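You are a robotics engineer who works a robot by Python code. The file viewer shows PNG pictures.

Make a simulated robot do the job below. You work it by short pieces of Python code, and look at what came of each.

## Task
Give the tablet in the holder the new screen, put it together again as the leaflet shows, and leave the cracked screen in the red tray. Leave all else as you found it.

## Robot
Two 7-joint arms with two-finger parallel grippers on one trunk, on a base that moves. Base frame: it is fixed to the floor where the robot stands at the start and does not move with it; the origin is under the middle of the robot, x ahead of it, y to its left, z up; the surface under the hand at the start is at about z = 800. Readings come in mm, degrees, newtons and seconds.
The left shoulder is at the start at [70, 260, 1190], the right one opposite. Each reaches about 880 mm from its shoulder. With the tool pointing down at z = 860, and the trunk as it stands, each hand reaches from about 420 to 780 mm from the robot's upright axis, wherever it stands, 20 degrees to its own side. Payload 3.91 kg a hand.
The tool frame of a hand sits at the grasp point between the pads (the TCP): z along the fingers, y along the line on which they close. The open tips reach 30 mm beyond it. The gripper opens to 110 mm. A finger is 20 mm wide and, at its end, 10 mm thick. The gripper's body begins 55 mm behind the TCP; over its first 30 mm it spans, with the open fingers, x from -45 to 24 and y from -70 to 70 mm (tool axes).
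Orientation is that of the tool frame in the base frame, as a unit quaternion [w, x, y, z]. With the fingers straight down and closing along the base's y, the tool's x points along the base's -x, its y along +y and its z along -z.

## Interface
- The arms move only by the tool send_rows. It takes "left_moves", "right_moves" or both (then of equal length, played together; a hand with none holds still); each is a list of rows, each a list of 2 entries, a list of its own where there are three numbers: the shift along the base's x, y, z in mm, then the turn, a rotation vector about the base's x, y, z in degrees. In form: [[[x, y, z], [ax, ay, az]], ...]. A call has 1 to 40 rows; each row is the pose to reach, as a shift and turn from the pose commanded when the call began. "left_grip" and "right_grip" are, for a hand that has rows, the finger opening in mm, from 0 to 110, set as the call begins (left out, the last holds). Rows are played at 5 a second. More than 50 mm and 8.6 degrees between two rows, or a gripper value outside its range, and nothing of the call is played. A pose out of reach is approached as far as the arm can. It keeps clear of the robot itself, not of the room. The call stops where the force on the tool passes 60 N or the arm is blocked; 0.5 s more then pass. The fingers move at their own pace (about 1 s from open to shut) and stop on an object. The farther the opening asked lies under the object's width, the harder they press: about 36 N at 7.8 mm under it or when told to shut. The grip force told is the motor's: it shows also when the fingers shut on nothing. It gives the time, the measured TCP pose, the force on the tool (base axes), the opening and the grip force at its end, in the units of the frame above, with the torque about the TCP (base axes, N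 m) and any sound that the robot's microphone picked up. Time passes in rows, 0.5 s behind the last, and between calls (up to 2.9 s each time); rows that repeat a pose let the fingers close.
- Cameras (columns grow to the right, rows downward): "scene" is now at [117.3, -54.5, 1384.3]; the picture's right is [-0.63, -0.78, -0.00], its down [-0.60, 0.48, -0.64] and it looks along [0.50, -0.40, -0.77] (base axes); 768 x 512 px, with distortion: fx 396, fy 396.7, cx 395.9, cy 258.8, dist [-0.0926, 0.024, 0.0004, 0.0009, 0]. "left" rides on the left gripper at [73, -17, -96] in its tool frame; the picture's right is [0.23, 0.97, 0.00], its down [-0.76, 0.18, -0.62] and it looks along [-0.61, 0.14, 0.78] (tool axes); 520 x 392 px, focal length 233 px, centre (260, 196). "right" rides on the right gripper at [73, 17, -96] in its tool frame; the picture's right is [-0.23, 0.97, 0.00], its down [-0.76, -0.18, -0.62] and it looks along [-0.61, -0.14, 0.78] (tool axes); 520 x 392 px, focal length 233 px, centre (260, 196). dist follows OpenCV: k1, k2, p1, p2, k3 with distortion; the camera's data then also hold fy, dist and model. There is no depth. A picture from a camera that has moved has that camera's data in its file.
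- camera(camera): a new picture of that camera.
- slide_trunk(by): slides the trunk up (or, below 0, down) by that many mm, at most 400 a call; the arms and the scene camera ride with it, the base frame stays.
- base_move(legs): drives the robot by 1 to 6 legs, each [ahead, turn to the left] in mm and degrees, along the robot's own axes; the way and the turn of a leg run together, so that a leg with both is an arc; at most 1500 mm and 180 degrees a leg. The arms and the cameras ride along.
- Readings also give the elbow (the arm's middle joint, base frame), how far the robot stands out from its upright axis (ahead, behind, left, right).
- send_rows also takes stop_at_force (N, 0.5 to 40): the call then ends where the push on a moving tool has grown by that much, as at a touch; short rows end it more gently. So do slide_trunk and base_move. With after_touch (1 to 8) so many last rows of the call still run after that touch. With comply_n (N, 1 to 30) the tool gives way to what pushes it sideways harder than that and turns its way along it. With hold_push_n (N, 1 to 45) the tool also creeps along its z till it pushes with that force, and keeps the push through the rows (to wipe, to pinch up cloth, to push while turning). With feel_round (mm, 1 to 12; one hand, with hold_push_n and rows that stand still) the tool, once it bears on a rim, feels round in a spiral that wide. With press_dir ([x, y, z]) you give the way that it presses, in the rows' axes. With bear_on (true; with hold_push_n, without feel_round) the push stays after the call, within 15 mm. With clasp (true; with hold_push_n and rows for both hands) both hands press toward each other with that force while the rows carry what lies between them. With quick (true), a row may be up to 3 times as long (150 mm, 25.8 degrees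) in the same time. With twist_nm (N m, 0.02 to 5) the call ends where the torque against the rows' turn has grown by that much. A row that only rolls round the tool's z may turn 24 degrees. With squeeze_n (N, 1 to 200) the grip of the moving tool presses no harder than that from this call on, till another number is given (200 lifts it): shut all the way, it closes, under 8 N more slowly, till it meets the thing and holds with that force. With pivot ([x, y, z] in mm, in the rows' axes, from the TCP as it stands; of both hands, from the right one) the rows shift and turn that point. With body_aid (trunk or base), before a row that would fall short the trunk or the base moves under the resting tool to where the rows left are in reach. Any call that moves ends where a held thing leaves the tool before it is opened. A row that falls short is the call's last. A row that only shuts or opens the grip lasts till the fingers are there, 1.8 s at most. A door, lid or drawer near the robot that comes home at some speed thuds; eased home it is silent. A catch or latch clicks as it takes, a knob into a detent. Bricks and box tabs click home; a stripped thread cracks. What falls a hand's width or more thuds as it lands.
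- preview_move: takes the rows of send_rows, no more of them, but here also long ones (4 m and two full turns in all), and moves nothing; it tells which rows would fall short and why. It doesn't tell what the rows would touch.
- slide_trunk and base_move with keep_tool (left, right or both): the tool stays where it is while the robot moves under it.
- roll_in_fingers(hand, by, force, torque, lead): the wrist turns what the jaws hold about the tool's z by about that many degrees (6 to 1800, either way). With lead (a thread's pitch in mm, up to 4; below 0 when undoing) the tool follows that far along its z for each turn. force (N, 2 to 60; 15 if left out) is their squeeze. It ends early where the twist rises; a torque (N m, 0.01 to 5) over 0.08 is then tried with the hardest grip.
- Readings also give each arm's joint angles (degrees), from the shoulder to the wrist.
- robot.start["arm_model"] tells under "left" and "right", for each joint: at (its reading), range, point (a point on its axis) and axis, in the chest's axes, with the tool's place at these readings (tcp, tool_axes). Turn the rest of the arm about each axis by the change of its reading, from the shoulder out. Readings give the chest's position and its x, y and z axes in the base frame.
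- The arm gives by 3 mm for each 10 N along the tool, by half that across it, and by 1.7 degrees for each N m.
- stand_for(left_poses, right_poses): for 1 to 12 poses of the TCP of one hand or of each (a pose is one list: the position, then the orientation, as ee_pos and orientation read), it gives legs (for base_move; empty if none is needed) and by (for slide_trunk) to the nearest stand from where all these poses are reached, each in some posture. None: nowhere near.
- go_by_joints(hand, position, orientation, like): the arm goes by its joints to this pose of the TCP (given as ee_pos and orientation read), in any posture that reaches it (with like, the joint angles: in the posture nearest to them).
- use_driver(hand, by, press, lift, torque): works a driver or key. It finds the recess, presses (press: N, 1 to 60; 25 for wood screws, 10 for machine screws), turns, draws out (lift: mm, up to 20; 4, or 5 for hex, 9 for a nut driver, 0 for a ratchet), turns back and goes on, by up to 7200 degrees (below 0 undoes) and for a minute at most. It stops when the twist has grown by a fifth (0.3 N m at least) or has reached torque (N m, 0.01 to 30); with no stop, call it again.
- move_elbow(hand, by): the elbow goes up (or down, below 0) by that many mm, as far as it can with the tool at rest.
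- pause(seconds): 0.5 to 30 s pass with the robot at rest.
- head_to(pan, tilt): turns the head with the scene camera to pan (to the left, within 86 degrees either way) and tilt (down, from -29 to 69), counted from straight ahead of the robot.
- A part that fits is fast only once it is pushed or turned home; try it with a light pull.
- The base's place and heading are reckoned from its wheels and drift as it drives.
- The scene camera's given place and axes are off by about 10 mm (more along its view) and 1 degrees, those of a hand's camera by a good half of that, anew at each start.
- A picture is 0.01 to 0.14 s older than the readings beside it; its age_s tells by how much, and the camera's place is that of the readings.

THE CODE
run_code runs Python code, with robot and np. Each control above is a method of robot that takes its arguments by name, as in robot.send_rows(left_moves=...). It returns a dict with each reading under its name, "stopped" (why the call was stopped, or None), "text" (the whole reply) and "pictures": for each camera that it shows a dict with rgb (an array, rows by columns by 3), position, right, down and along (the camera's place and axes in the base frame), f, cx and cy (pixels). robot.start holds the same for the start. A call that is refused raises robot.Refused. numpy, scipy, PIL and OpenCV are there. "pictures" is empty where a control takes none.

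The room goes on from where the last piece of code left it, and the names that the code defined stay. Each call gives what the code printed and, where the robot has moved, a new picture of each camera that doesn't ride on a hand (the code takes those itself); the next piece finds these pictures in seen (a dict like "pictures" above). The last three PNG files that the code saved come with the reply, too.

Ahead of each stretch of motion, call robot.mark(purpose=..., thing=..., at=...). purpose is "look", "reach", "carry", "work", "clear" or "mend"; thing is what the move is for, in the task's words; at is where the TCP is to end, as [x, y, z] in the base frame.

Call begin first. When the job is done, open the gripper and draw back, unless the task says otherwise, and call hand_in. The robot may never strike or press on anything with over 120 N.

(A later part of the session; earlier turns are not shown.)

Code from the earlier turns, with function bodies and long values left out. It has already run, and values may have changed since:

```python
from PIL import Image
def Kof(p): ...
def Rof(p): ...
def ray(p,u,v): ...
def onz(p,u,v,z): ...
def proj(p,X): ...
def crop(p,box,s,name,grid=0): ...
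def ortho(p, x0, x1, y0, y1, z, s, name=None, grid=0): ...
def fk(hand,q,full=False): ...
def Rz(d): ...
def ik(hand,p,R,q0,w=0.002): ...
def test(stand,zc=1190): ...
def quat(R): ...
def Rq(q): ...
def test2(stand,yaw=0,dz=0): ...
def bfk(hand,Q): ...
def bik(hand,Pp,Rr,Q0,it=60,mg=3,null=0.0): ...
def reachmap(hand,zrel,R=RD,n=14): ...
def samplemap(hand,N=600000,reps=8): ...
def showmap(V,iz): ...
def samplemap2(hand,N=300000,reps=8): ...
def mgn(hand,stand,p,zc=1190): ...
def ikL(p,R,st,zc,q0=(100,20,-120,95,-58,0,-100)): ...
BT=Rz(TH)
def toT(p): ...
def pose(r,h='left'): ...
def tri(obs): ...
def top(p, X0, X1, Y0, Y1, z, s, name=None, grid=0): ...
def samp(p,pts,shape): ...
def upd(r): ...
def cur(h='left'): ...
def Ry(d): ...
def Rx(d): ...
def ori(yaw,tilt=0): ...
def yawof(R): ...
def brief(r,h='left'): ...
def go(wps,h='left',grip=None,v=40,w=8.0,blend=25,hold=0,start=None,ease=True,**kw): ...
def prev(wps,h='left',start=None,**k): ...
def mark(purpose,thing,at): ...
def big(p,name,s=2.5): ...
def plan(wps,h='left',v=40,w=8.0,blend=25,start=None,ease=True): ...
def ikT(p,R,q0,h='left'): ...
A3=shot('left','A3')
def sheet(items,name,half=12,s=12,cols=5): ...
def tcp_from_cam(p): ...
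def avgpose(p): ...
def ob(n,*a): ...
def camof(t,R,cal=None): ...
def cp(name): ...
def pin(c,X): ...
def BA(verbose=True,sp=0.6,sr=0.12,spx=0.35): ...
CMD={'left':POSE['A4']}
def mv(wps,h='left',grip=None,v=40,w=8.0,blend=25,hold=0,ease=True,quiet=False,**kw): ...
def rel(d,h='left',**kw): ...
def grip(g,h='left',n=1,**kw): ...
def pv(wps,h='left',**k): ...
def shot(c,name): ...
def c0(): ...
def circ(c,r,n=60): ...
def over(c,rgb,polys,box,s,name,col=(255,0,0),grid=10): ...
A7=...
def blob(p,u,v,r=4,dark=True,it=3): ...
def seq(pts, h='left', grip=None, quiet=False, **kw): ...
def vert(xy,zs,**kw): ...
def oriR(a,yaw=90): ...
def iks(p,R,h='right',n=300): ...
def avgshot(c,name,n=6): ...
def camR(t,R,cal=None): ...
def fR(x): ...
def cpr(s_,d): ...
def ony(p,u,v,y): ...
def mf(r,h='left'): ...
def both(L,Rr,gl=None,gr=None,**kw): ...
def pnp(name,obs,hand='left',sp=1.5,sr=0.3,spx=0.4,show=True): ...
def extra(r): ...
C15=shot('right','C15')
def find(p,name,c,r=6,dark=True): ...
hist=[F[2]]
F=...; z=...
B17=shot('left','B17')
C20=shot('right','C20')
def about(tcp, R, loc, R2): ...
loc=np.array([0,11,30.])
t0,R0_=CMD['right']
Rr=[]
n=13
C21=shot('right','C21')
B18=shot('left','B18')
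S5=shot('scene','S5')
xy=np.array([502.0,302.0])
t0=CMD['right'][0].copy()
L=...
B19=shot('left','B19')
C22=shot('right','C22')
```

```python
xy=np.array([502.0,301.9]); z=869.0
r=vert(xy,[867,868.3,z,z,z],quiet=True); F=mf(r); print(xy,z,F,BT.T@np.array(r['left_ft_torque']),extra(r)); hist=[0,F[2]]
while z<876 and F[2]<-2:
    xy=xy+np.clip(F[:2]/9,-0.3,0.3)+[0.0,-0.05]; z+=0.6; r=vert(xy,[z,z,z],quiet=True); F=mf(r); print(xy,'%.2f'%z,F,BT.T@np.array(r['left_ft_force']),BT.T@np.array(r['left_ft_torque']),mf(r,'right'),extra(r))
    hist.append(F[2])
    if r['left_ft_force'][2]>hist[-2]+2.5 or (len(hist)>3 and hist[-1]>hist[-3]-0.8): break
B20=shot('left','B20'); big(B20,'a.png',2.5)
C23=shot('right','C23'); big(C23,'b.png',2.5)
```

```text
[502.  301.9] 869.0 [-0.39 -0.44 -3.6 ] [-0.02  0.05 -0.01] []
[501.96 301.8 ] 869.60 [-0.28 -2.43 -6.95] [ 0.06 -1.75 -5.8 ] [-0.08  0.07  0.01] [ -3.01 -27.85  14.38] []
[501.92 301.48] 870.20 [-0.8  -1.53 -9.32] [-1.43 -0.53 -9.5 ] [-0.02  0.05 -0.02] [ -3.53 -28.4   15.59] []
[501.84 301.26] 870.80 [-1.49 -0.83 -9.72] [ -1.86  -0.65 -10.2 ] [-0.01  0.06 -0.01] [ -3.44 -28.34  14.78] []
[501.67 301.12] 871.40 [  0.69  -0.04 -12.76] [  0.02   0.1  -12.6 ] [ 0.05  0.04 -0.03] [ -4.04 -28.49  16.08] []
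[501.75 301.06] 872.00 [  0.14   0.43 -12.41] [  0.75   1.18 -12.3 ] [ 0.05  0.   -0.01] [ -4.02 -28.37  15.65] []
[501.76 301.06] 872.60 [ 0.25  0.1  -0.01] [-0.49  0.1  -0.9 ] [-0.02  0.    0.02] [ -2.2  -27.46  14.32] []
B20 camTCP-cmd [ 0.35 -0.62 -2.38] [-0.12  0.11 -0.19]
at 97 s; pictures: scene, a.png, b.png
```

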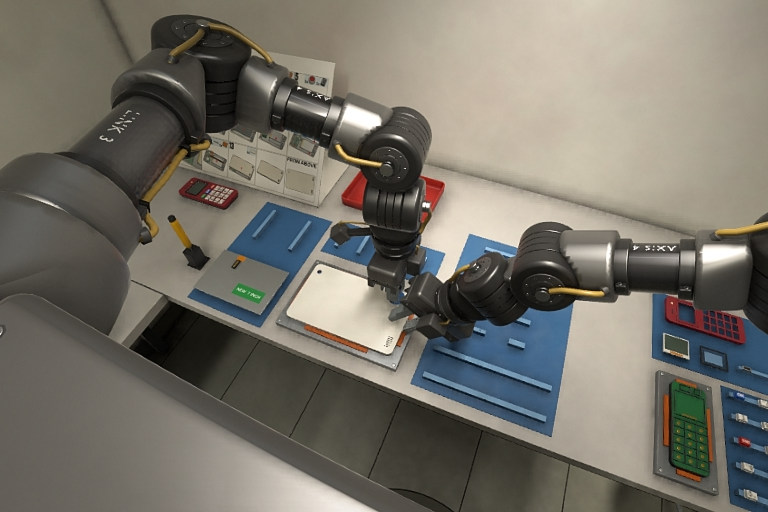

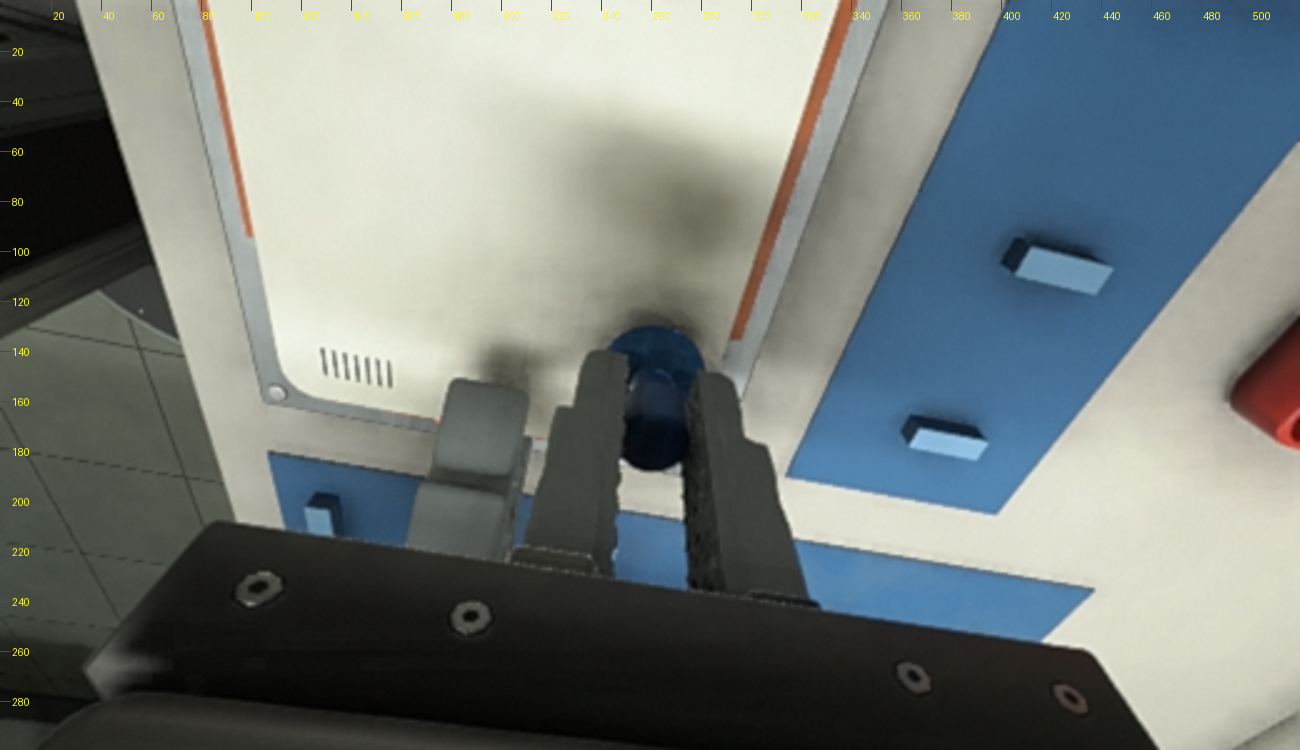

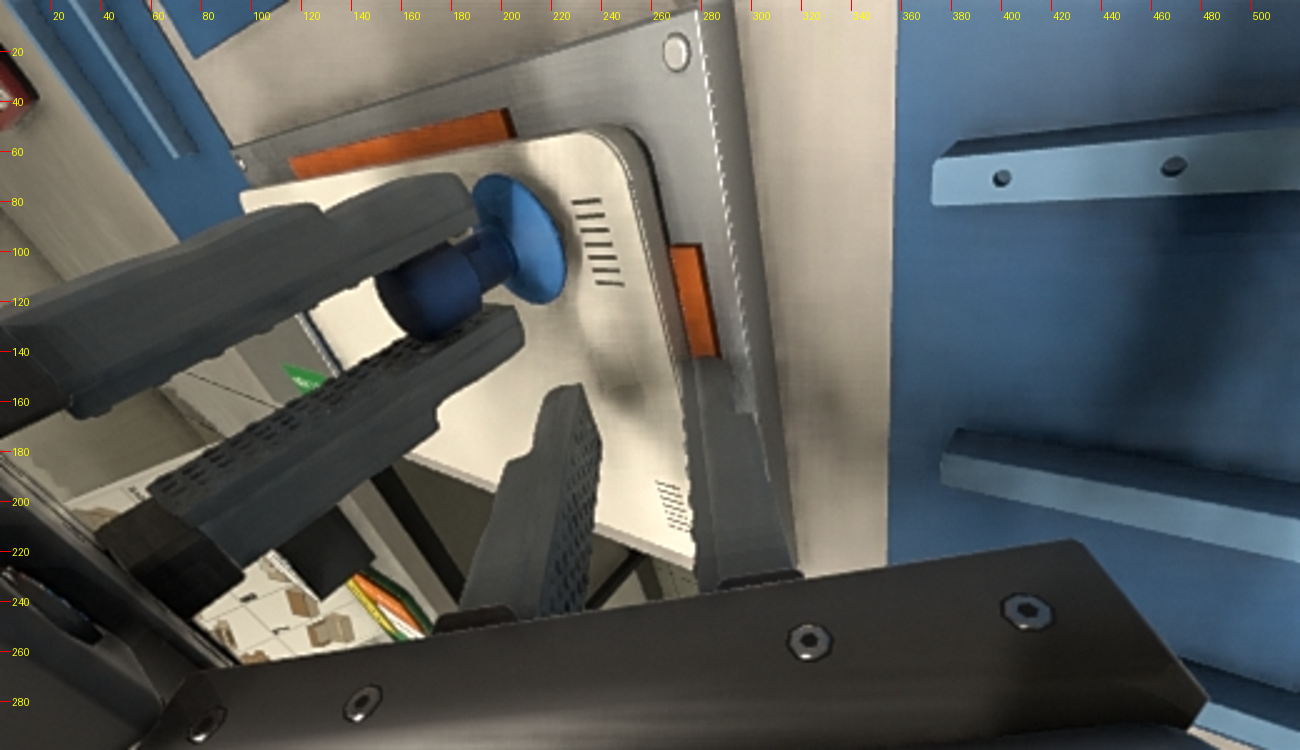

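```python
def enh(p,box,s,name,gain=1.0,gam=1.0):
    a=p['rgb'].astype(float)/255; a=np.clip((a*gain)**gam,0,1); im=Image.fromarray((a*255).astype('u1')).crop(box)
    im=im.resize((int(im.width*s),int(im.height*s)),Image.LANCZOS); im.save(name)
enh(A3,(305,110,475,200),9,'a.png')
enh(A7,(400,35,520,210),7,'b.png')
C24=avgshot('right','C24',8); enh(C24,(205,35,300,130),14,'c.png',1.5,0.8)
```

```text
at 97 s; pictures: a.png, b.png, c.png
```

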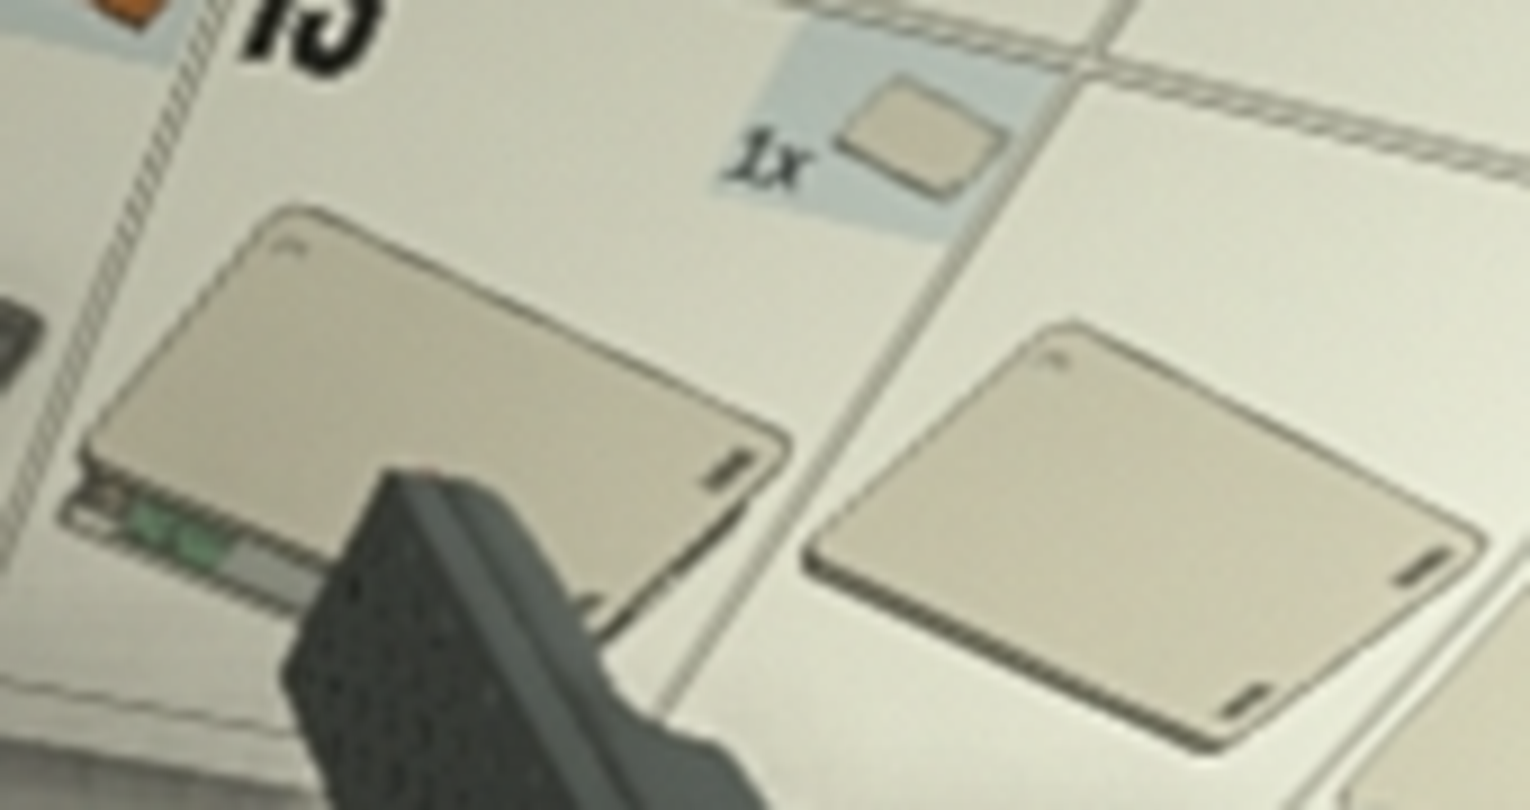

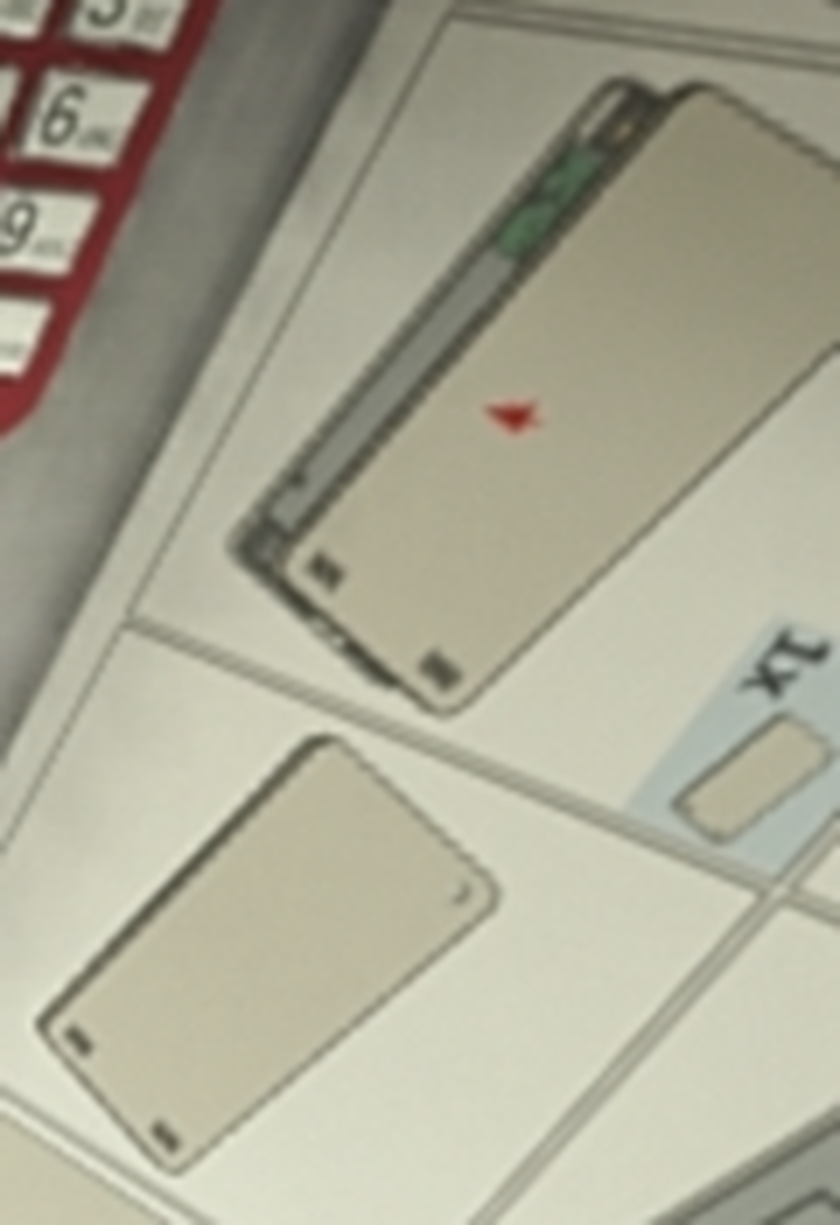

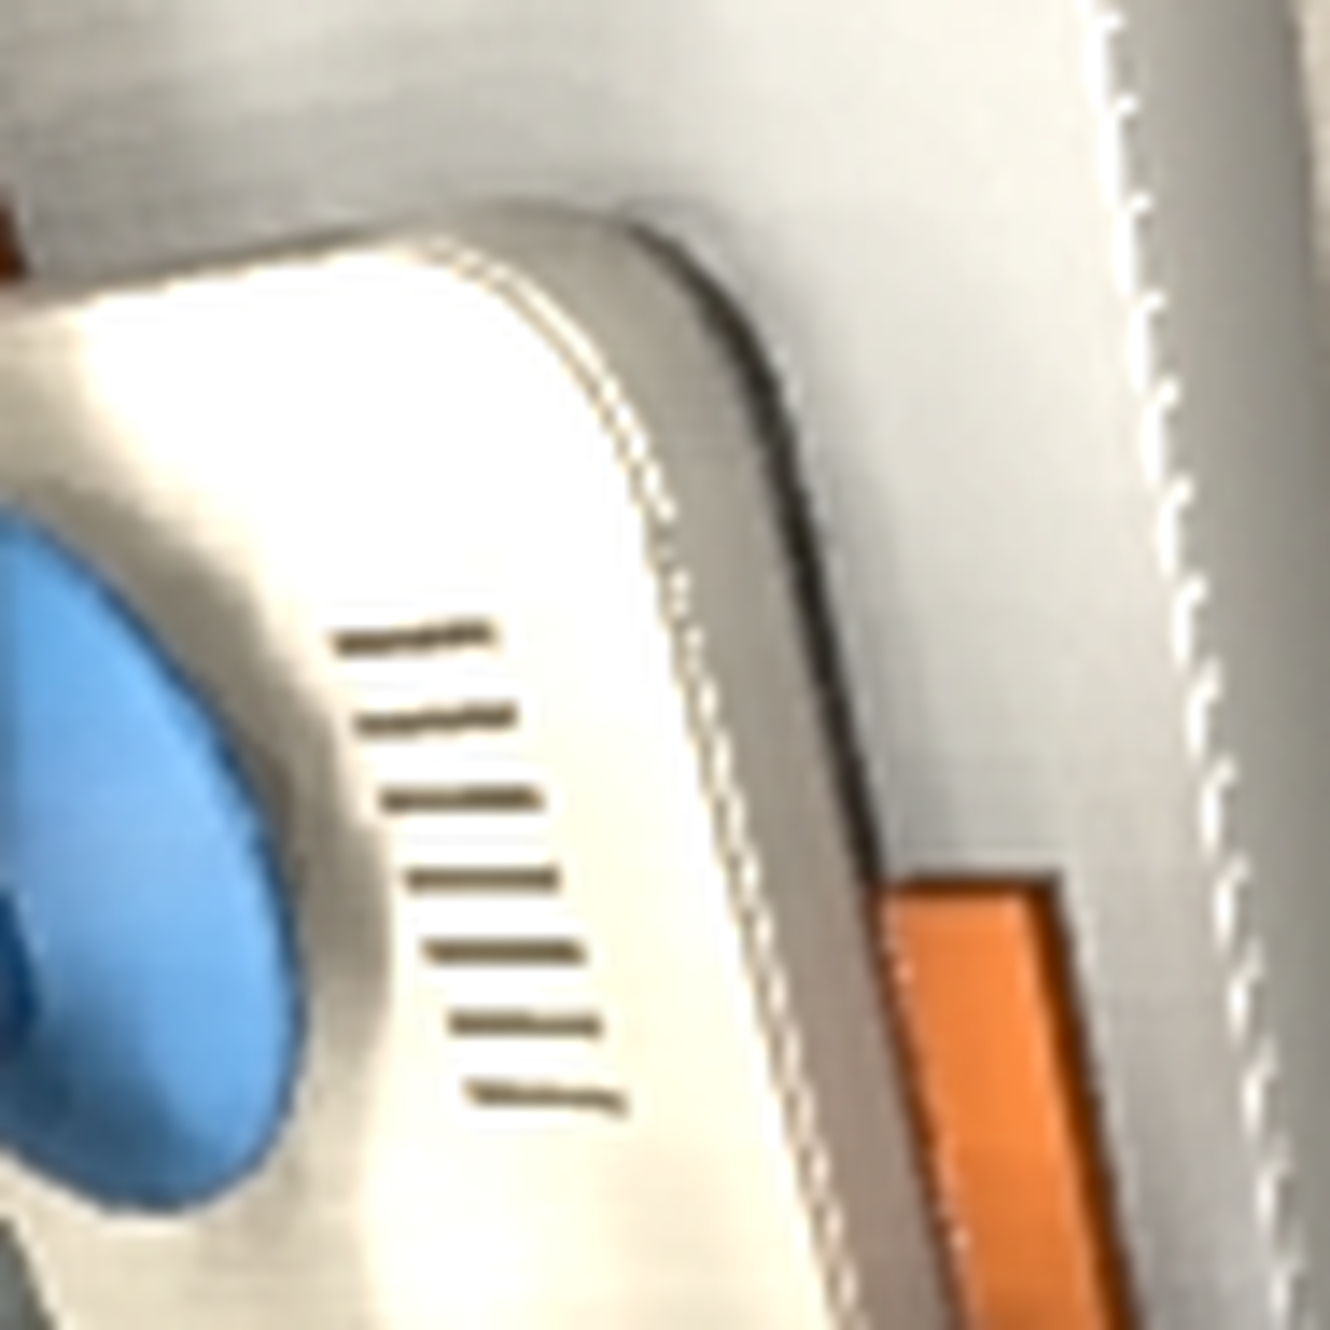

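```python
t0=CMD['right'][0].copy(); xy=np.array([458.6,448.5])
mark('mend','back cover',(*xy,865))
L=[((500,305,879),ori(270)),((493,330,885),ori(268)),((481,368,886),ori(265)),((469,408,885),ori(261)),((461,438,880),ori(258)),((*xy,873),ori(257)),(*xy,869),(*xy,866.5),(*xy,865),(*xy,865),(*xy,865)]
r=both(L,[t0+np.array([0,3.0,4.6])*min(1,(i+1)/6) for i in range(len(L))])
B21=shot('left','B21'); big(B21,'a.png',2.5)
C25=shot('right','C25'); big(C25,'b.png',2.5)
c=pnp('C15',dict(hFR=(292.5,15.6),h1=blob(C15,436.8,60.8,6),h2=blob(C15,510,52,7),hFL=(64.5,75)),'right',sp=5,sr=1)
for uv in ((285,98),(298.7,97.3)): print(onz(c,*uv,813.2))
```

```text
t=99.6 left T=[458.85 448.89 866.1 ] yaw=257.2 z=[0.005, 0.003, -1.0] F=[0.27 0.35 2.8 ] M=[0.02, -0.0, 0.02] w=16.4 gf=35.6 q=[88.1, 51.3, -113.9, 117.2, -67.5, -12.5, 53.4] stop=None
   left joints allow a turn about the tool's z of: [230.0, -120.0]
   right joints allow a turn about the tool's z of: [220.0, -180.0]
t=99.6 right T=[458.24 258.52 852.2 ] yaw=179.5 z=[0.003, 0.596, -0.803] F=[ -2.78 -30.24   6.1 ] M=[-0.97, 0.26, 0.1] w=24.4 gf=9.9 q=[80.9, -2.8, -116.7, 90.0, -26.9, -7.7, -4.5] stop=None
   left joints allow a turn about the tool's z of: [230.0, -120.0]
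   right joints allow a turn about the tool's z of: [220.0, -180.0]
mean L [0.2  0.8  4.37] R [ -2.78 -30.     6.5 ]
B21 camTCP-cmd [-0.35 -1.23  0.51] [ 0.07 -0.21  0.3 ]
C15 true-cmd [-0.15  0.25 -1.7  -0.13 -0.76  0.18] res px {'hFR': [-0.2, 0.4], 'h1': [0.4, -0.2], 'h2': [-0.2, -0.0], 'hFL': [0.0, -0.2]}
[493.59 266.15 813.2 ]
[493.39 258.44 813.2 ]
at 100 s; pictures: scene, a.png, b.png
```

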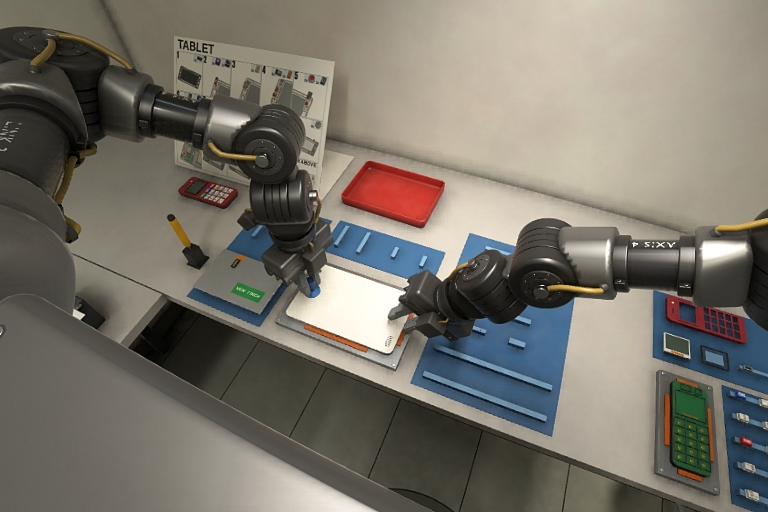

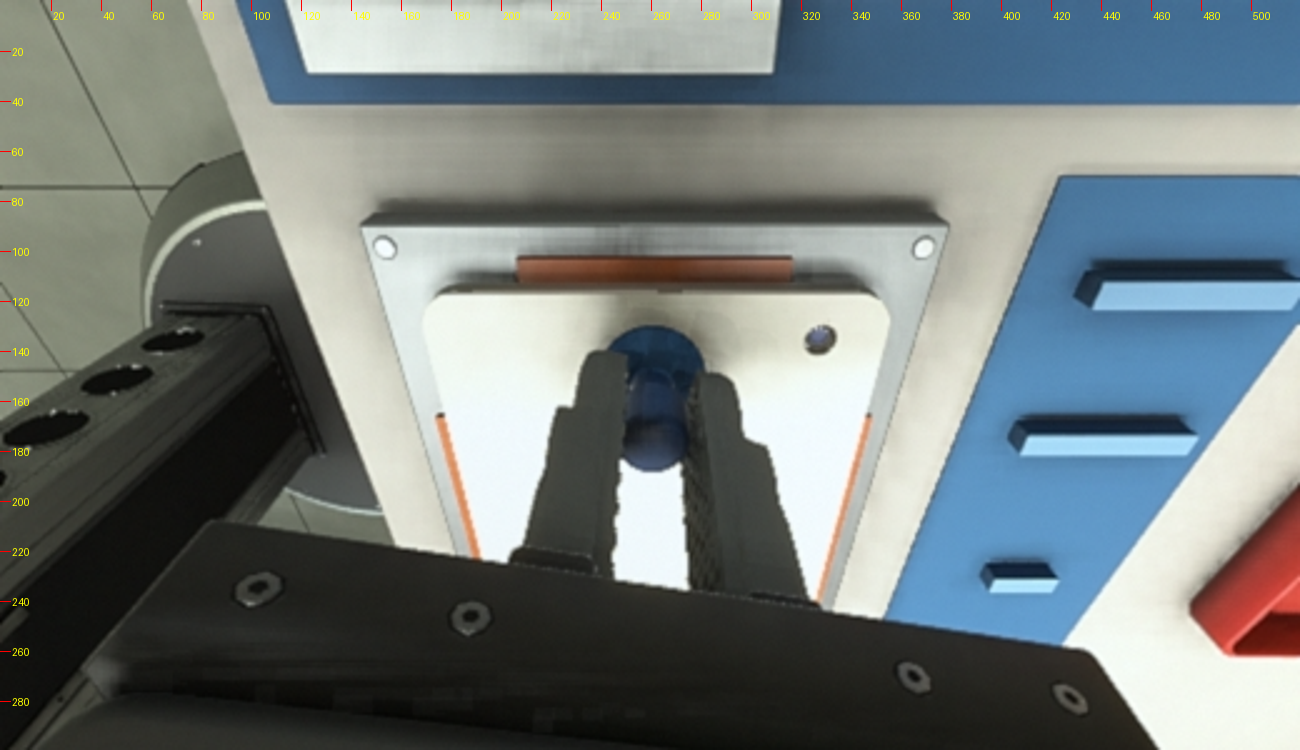

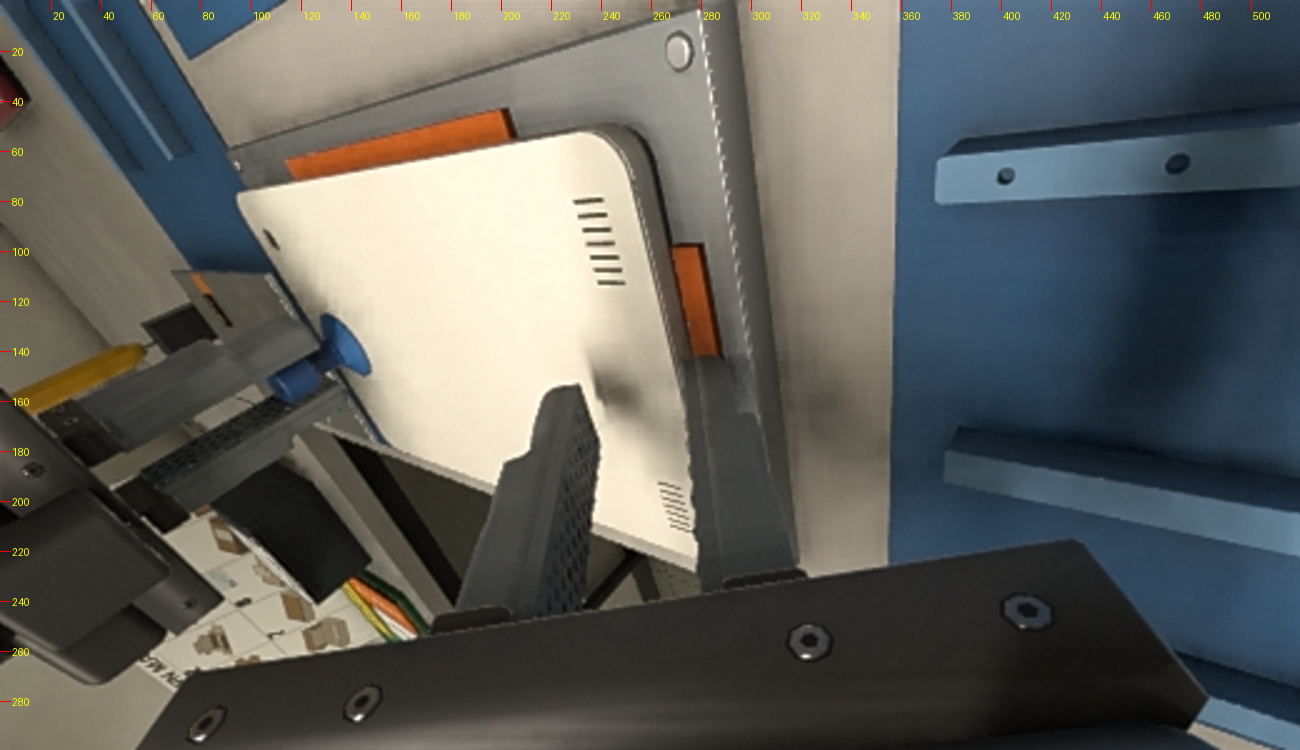

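```python
t0=CMD['right'][0].copy()
r=seq([t0+[0,0.5,1.5],t0+[0,1,3.0],t0+[0,1,3.0],t0+[0,1,3.0]],'right',quiet=True); FR=mf(r,'right'); print(FR,mf(r))
if abs(FR[2])>0.8:
    t0=CMD['right'][0]+[0,0,FR[2]/2.3+0.1]; r=seq([t0]*3,'right',quiet=True); FR=mf(r,'right'); print(FR,mf(r))
crop(shot('right','C26'),(230,100,330,180),10,'c.png',5)
mark('work','back cover',(*xy,872))
xy=np.array([458.6,448.4]); z=868.6
r=vert(xy,[867,z,z,z],quiet=True); F=mf(r); print(xy,z,F,mf(r,'right'),extra(r)); hist=[0,F[2]]
while z<873.5 and F[2]<-1.5:
    xy=xy+np.clip(F[:2]/9,-0.3,0.3); z+=0.6; r=vert(xy,[z,z,z],quiet=True); F=mf(r); print(xy,'%.2f'%z,F,BT.T@np.array(r['left_ft_force']),mf(r,'right'),extra(r))
    hist.append(F[2])
    if r['left_ft_force'][2]>hist[-2]+2.0 or (len(hist)>3 and hist[-1]>hist[-3]-1.2): break
B22=shot('left','B22'); big(B22,'a.png',2.5)
C27=shot('right','C27'); big(C27,'b.png',2.5)
```

```text
[ -2.3  -30.2    0.17] [-0.13  1.06  4.66]
[458.6 448.4] 868.6 [ 0.71  1.26 -1.12] [ -3.69 -31.42  -0.15] []
B22 camTCP-cmd [ 1.44 -0.49 -2.93] [ 0.25 -0.13  0.32]
at 101 s; pictures: scene, c.png, a.png, b.png
```

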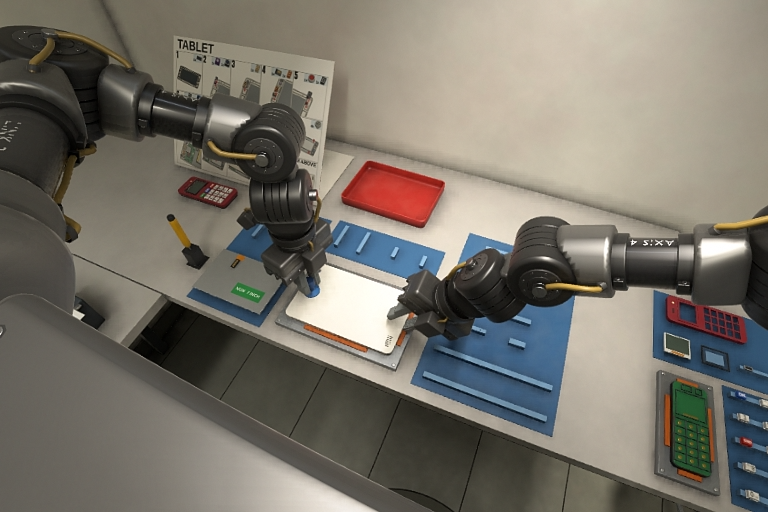

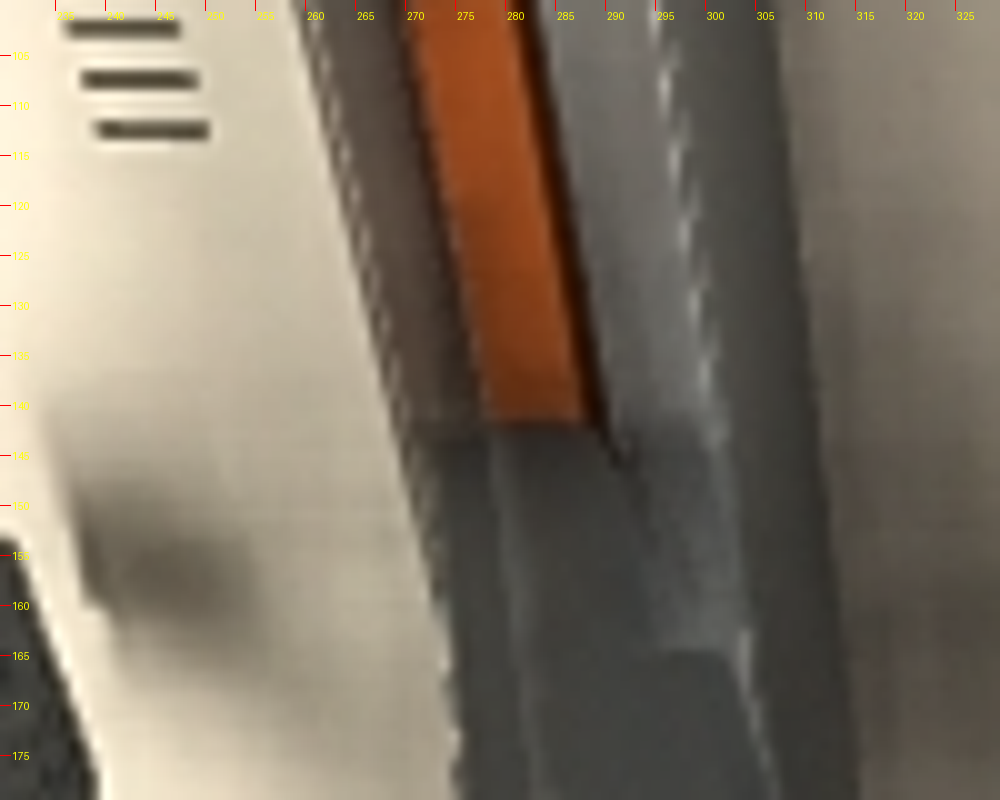

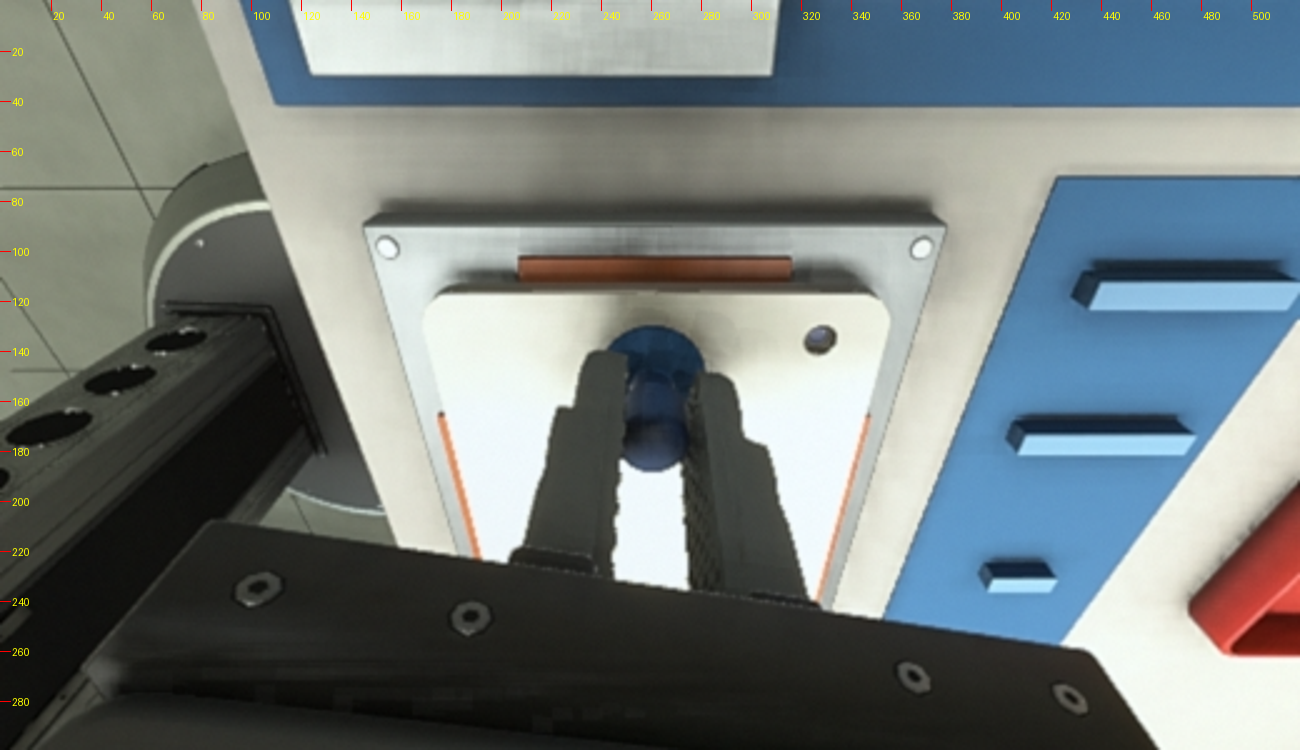

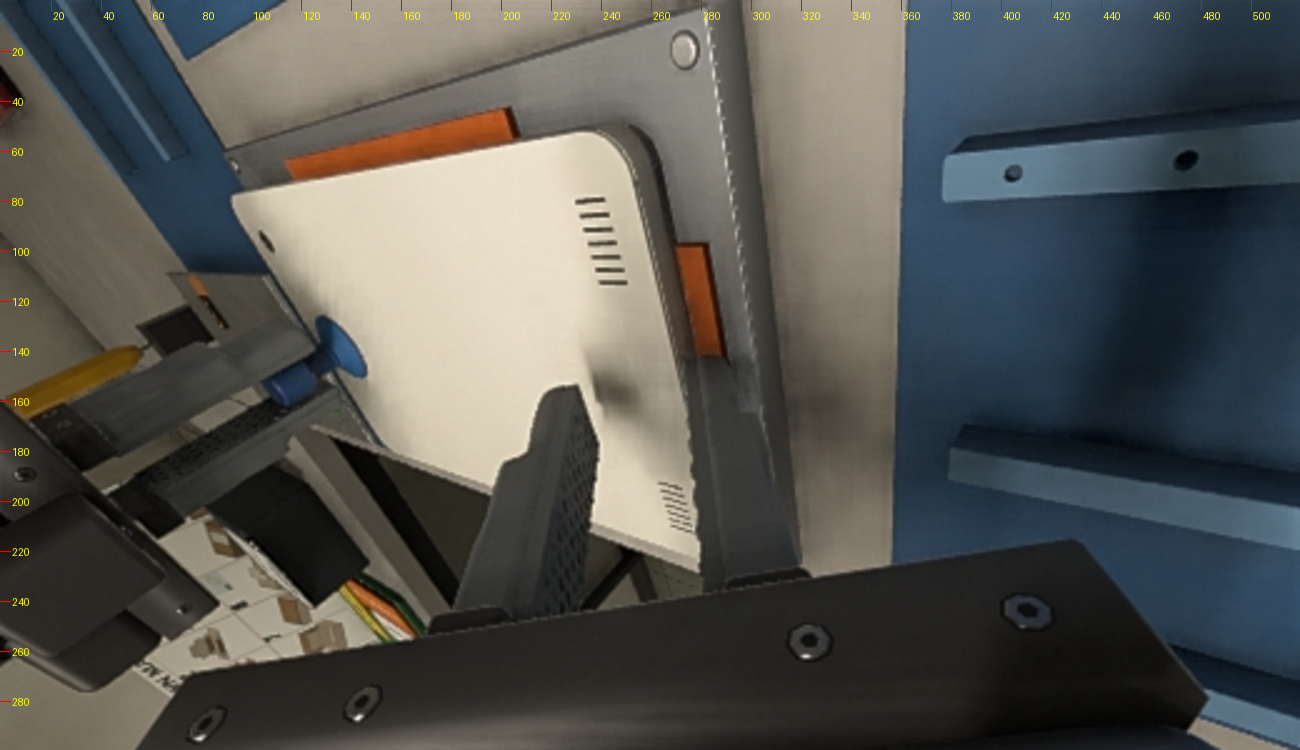

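```python
B22=avgshot('left','B22',6)
im=np.vstack([B21['rgb'][92:148,270:380],B22['rgb'][92:148,270:380]]); enh(dict(rgb=im),(0,0,110,112),13,'a.png',1.2,0.8)
im=np.hstack([C25['rgb'][40:150,225:300],C27['rgb'][40:150,225:300]]); enh(dict(rgb=im),(0,0,150,110),10,'b.png',1.5,0.8)
```

```text
B22 camTCP-cmd [ 1.44 -0.49 -2.93] [ 0.25 -0.13  0.32]
at 101 s; pictures: a.png, b.png
```

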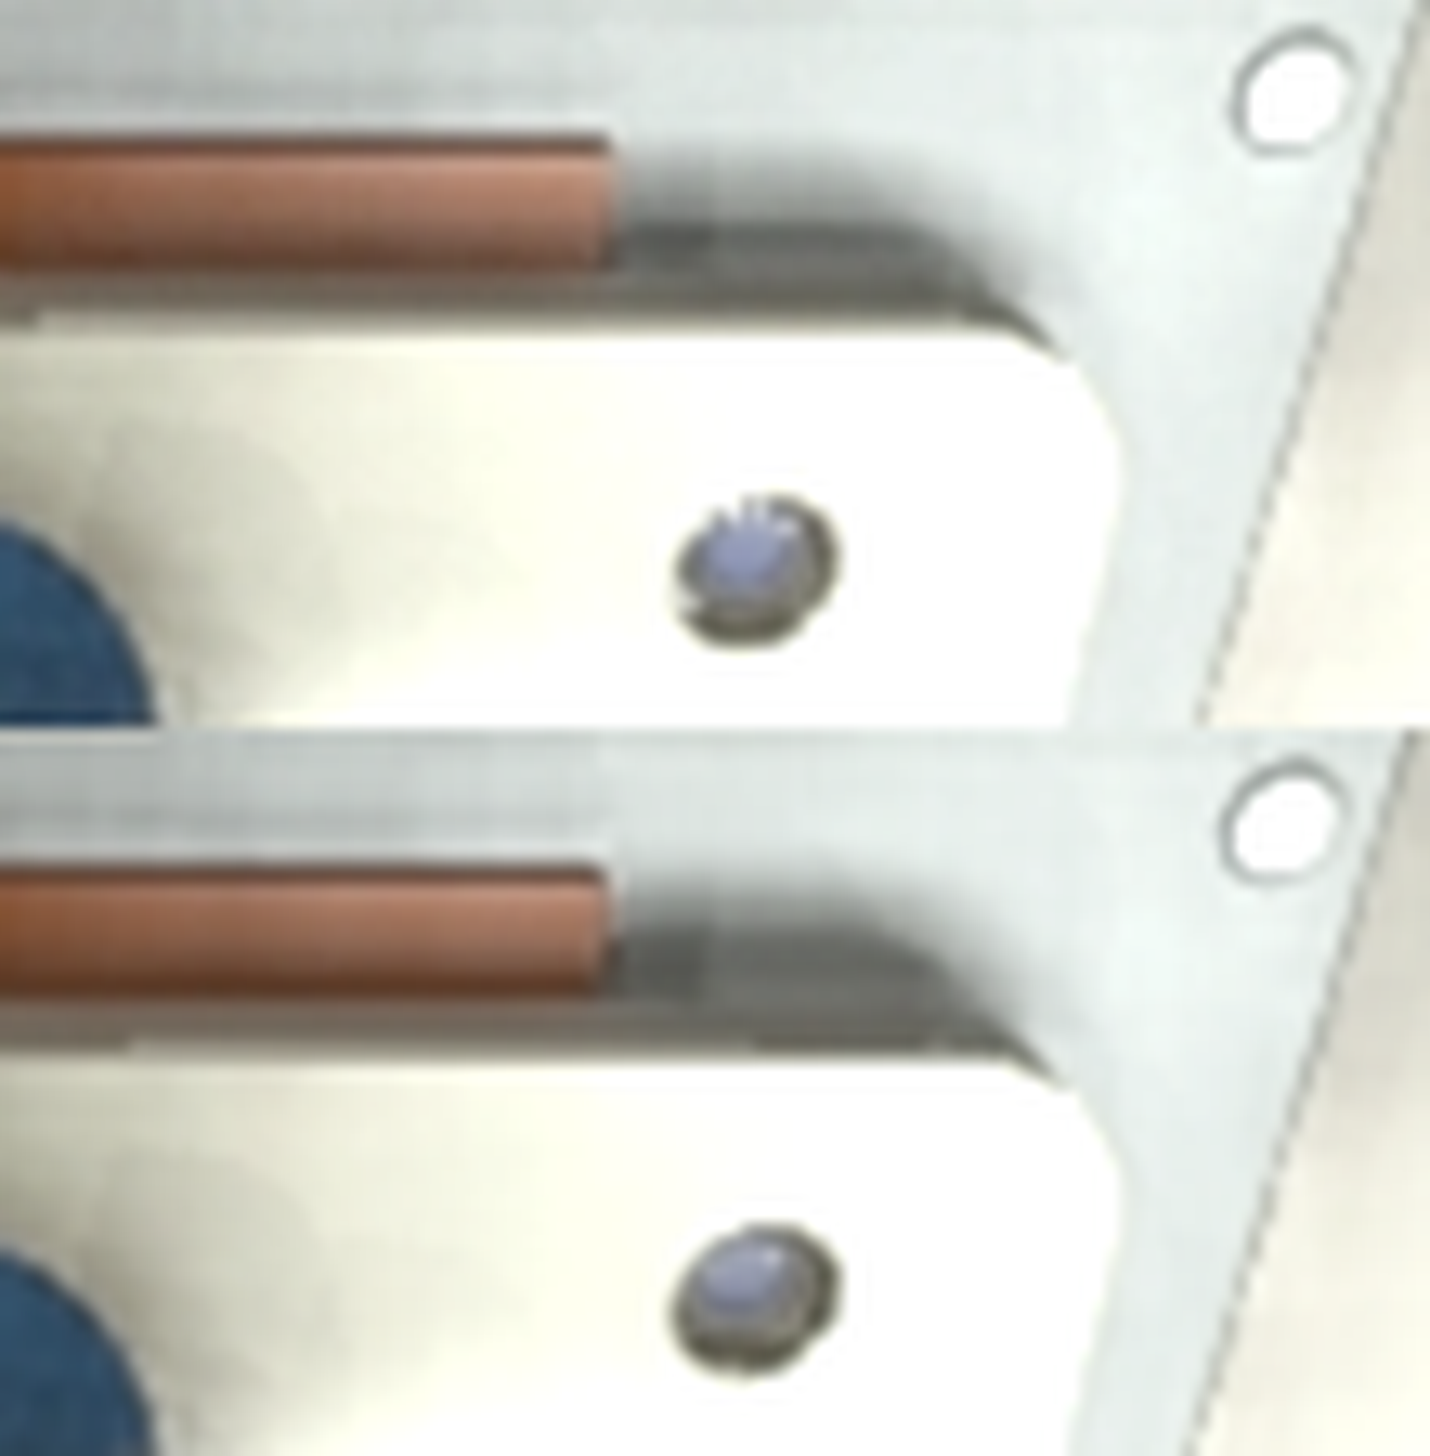

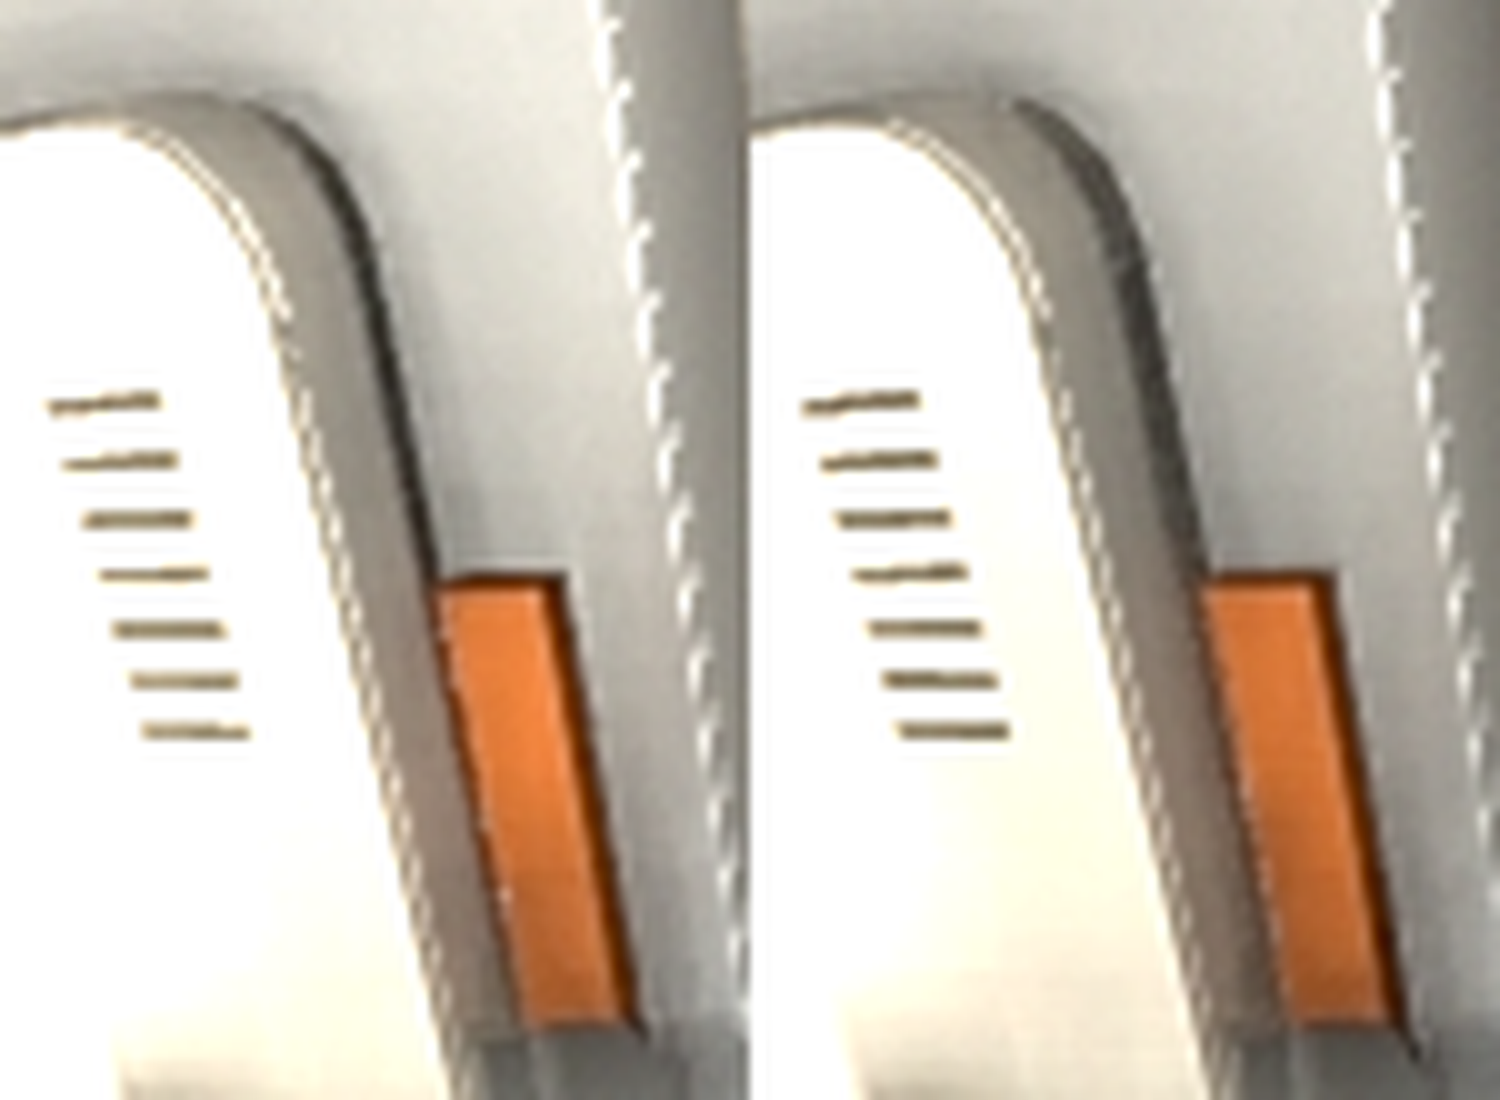

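```python
t0=CMD['right'][0].copy(); l0=CMD['left'][0].copy()
mark('clear','frame of the tablet',t0+[0,-30,0])
Rr=[t0+[0,-d,-2.0*min(1,d/18)] for d in (4,8,12,16,20,25,30,30,30)]
L=[l0+[0,-1.8*min(1,d/18),0] for d in (4,8,12,16,20,25,30,30,30)]
r=both(L,Rr)
l0=CMD['left'][0].copy()
mark('carry','back cover',l0+[0,0,4])
r=seq([l0+[0,0,d] for d in (1.5,3,4,4,4,4)]); print(mf(r))
B23=shot('left','B23'); big(B23,'a.png',2.5)
C28=shot('right','C28'); big(C28,'b.png',2.5)
```

```text
t=103.3 left T=[458.32 447.26 866.1 ] yaw=257.2 z=[-0.003, -0.005, -1.0] F=[-1.12 -2.02  0.3 ] M=[-0.05, 0.05, 0.03] w=16.4 gf=36.2 q=[88.3, 51.0, -113.6, 117.3, -67.8, -11.9, 53.7] stop=None
   left joints allow a turn about the tool's z of: [230.0, -120.0]
   right joints allow a turn about the tool's z of: [220.0, -180.0]
t=103.3 right T=[457.87 246.46 852.3 ] yaw=179.4 z=[0.004, 0.627, -0.779] F=[-0.08  0.12  0.3 ] M=[-0.03, -0.0, 0.02] w=21.6 gf=0.0 q=[80.2, 0.9, -116.6, 93.1, -24.4, -8.6, -6.9] stop=None
   left joints allow a turn about the tool's z of: [230.0, -120.0]
   right joints allow a turn about the tool's z of: [220.0, -180.0]
mean L [-0.81 -0.39 -0.14] R [0.39 0.27 0.24]
t=104.8 left T=[459.68 448.42 871.1 ] yaw=257.2 z=[-0.003, -0.005, -1.0] F=[-0.55 -1.22 -0.4 ] M=[-0.01, -0.02, -0.03] w=16.4 gf=36.2 q=[88.8, 51.1, -113.4, 117.8, -68.3, -11.5, 54.1] stop=None
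   left joints allow a turn about the tool's z of: [230.0, -120.0]
   meas-cmd [ 1.08  1.82 -1.5 ] [-0.31  0.18  0.21]
[-0.66 -1.22 -0.67]
B23 camTCP-cmd [ 0.55  1.23 -4.21] [-0.3   0.21  0.18]
at 105 s; pictures: scene, a.png, b.png
```

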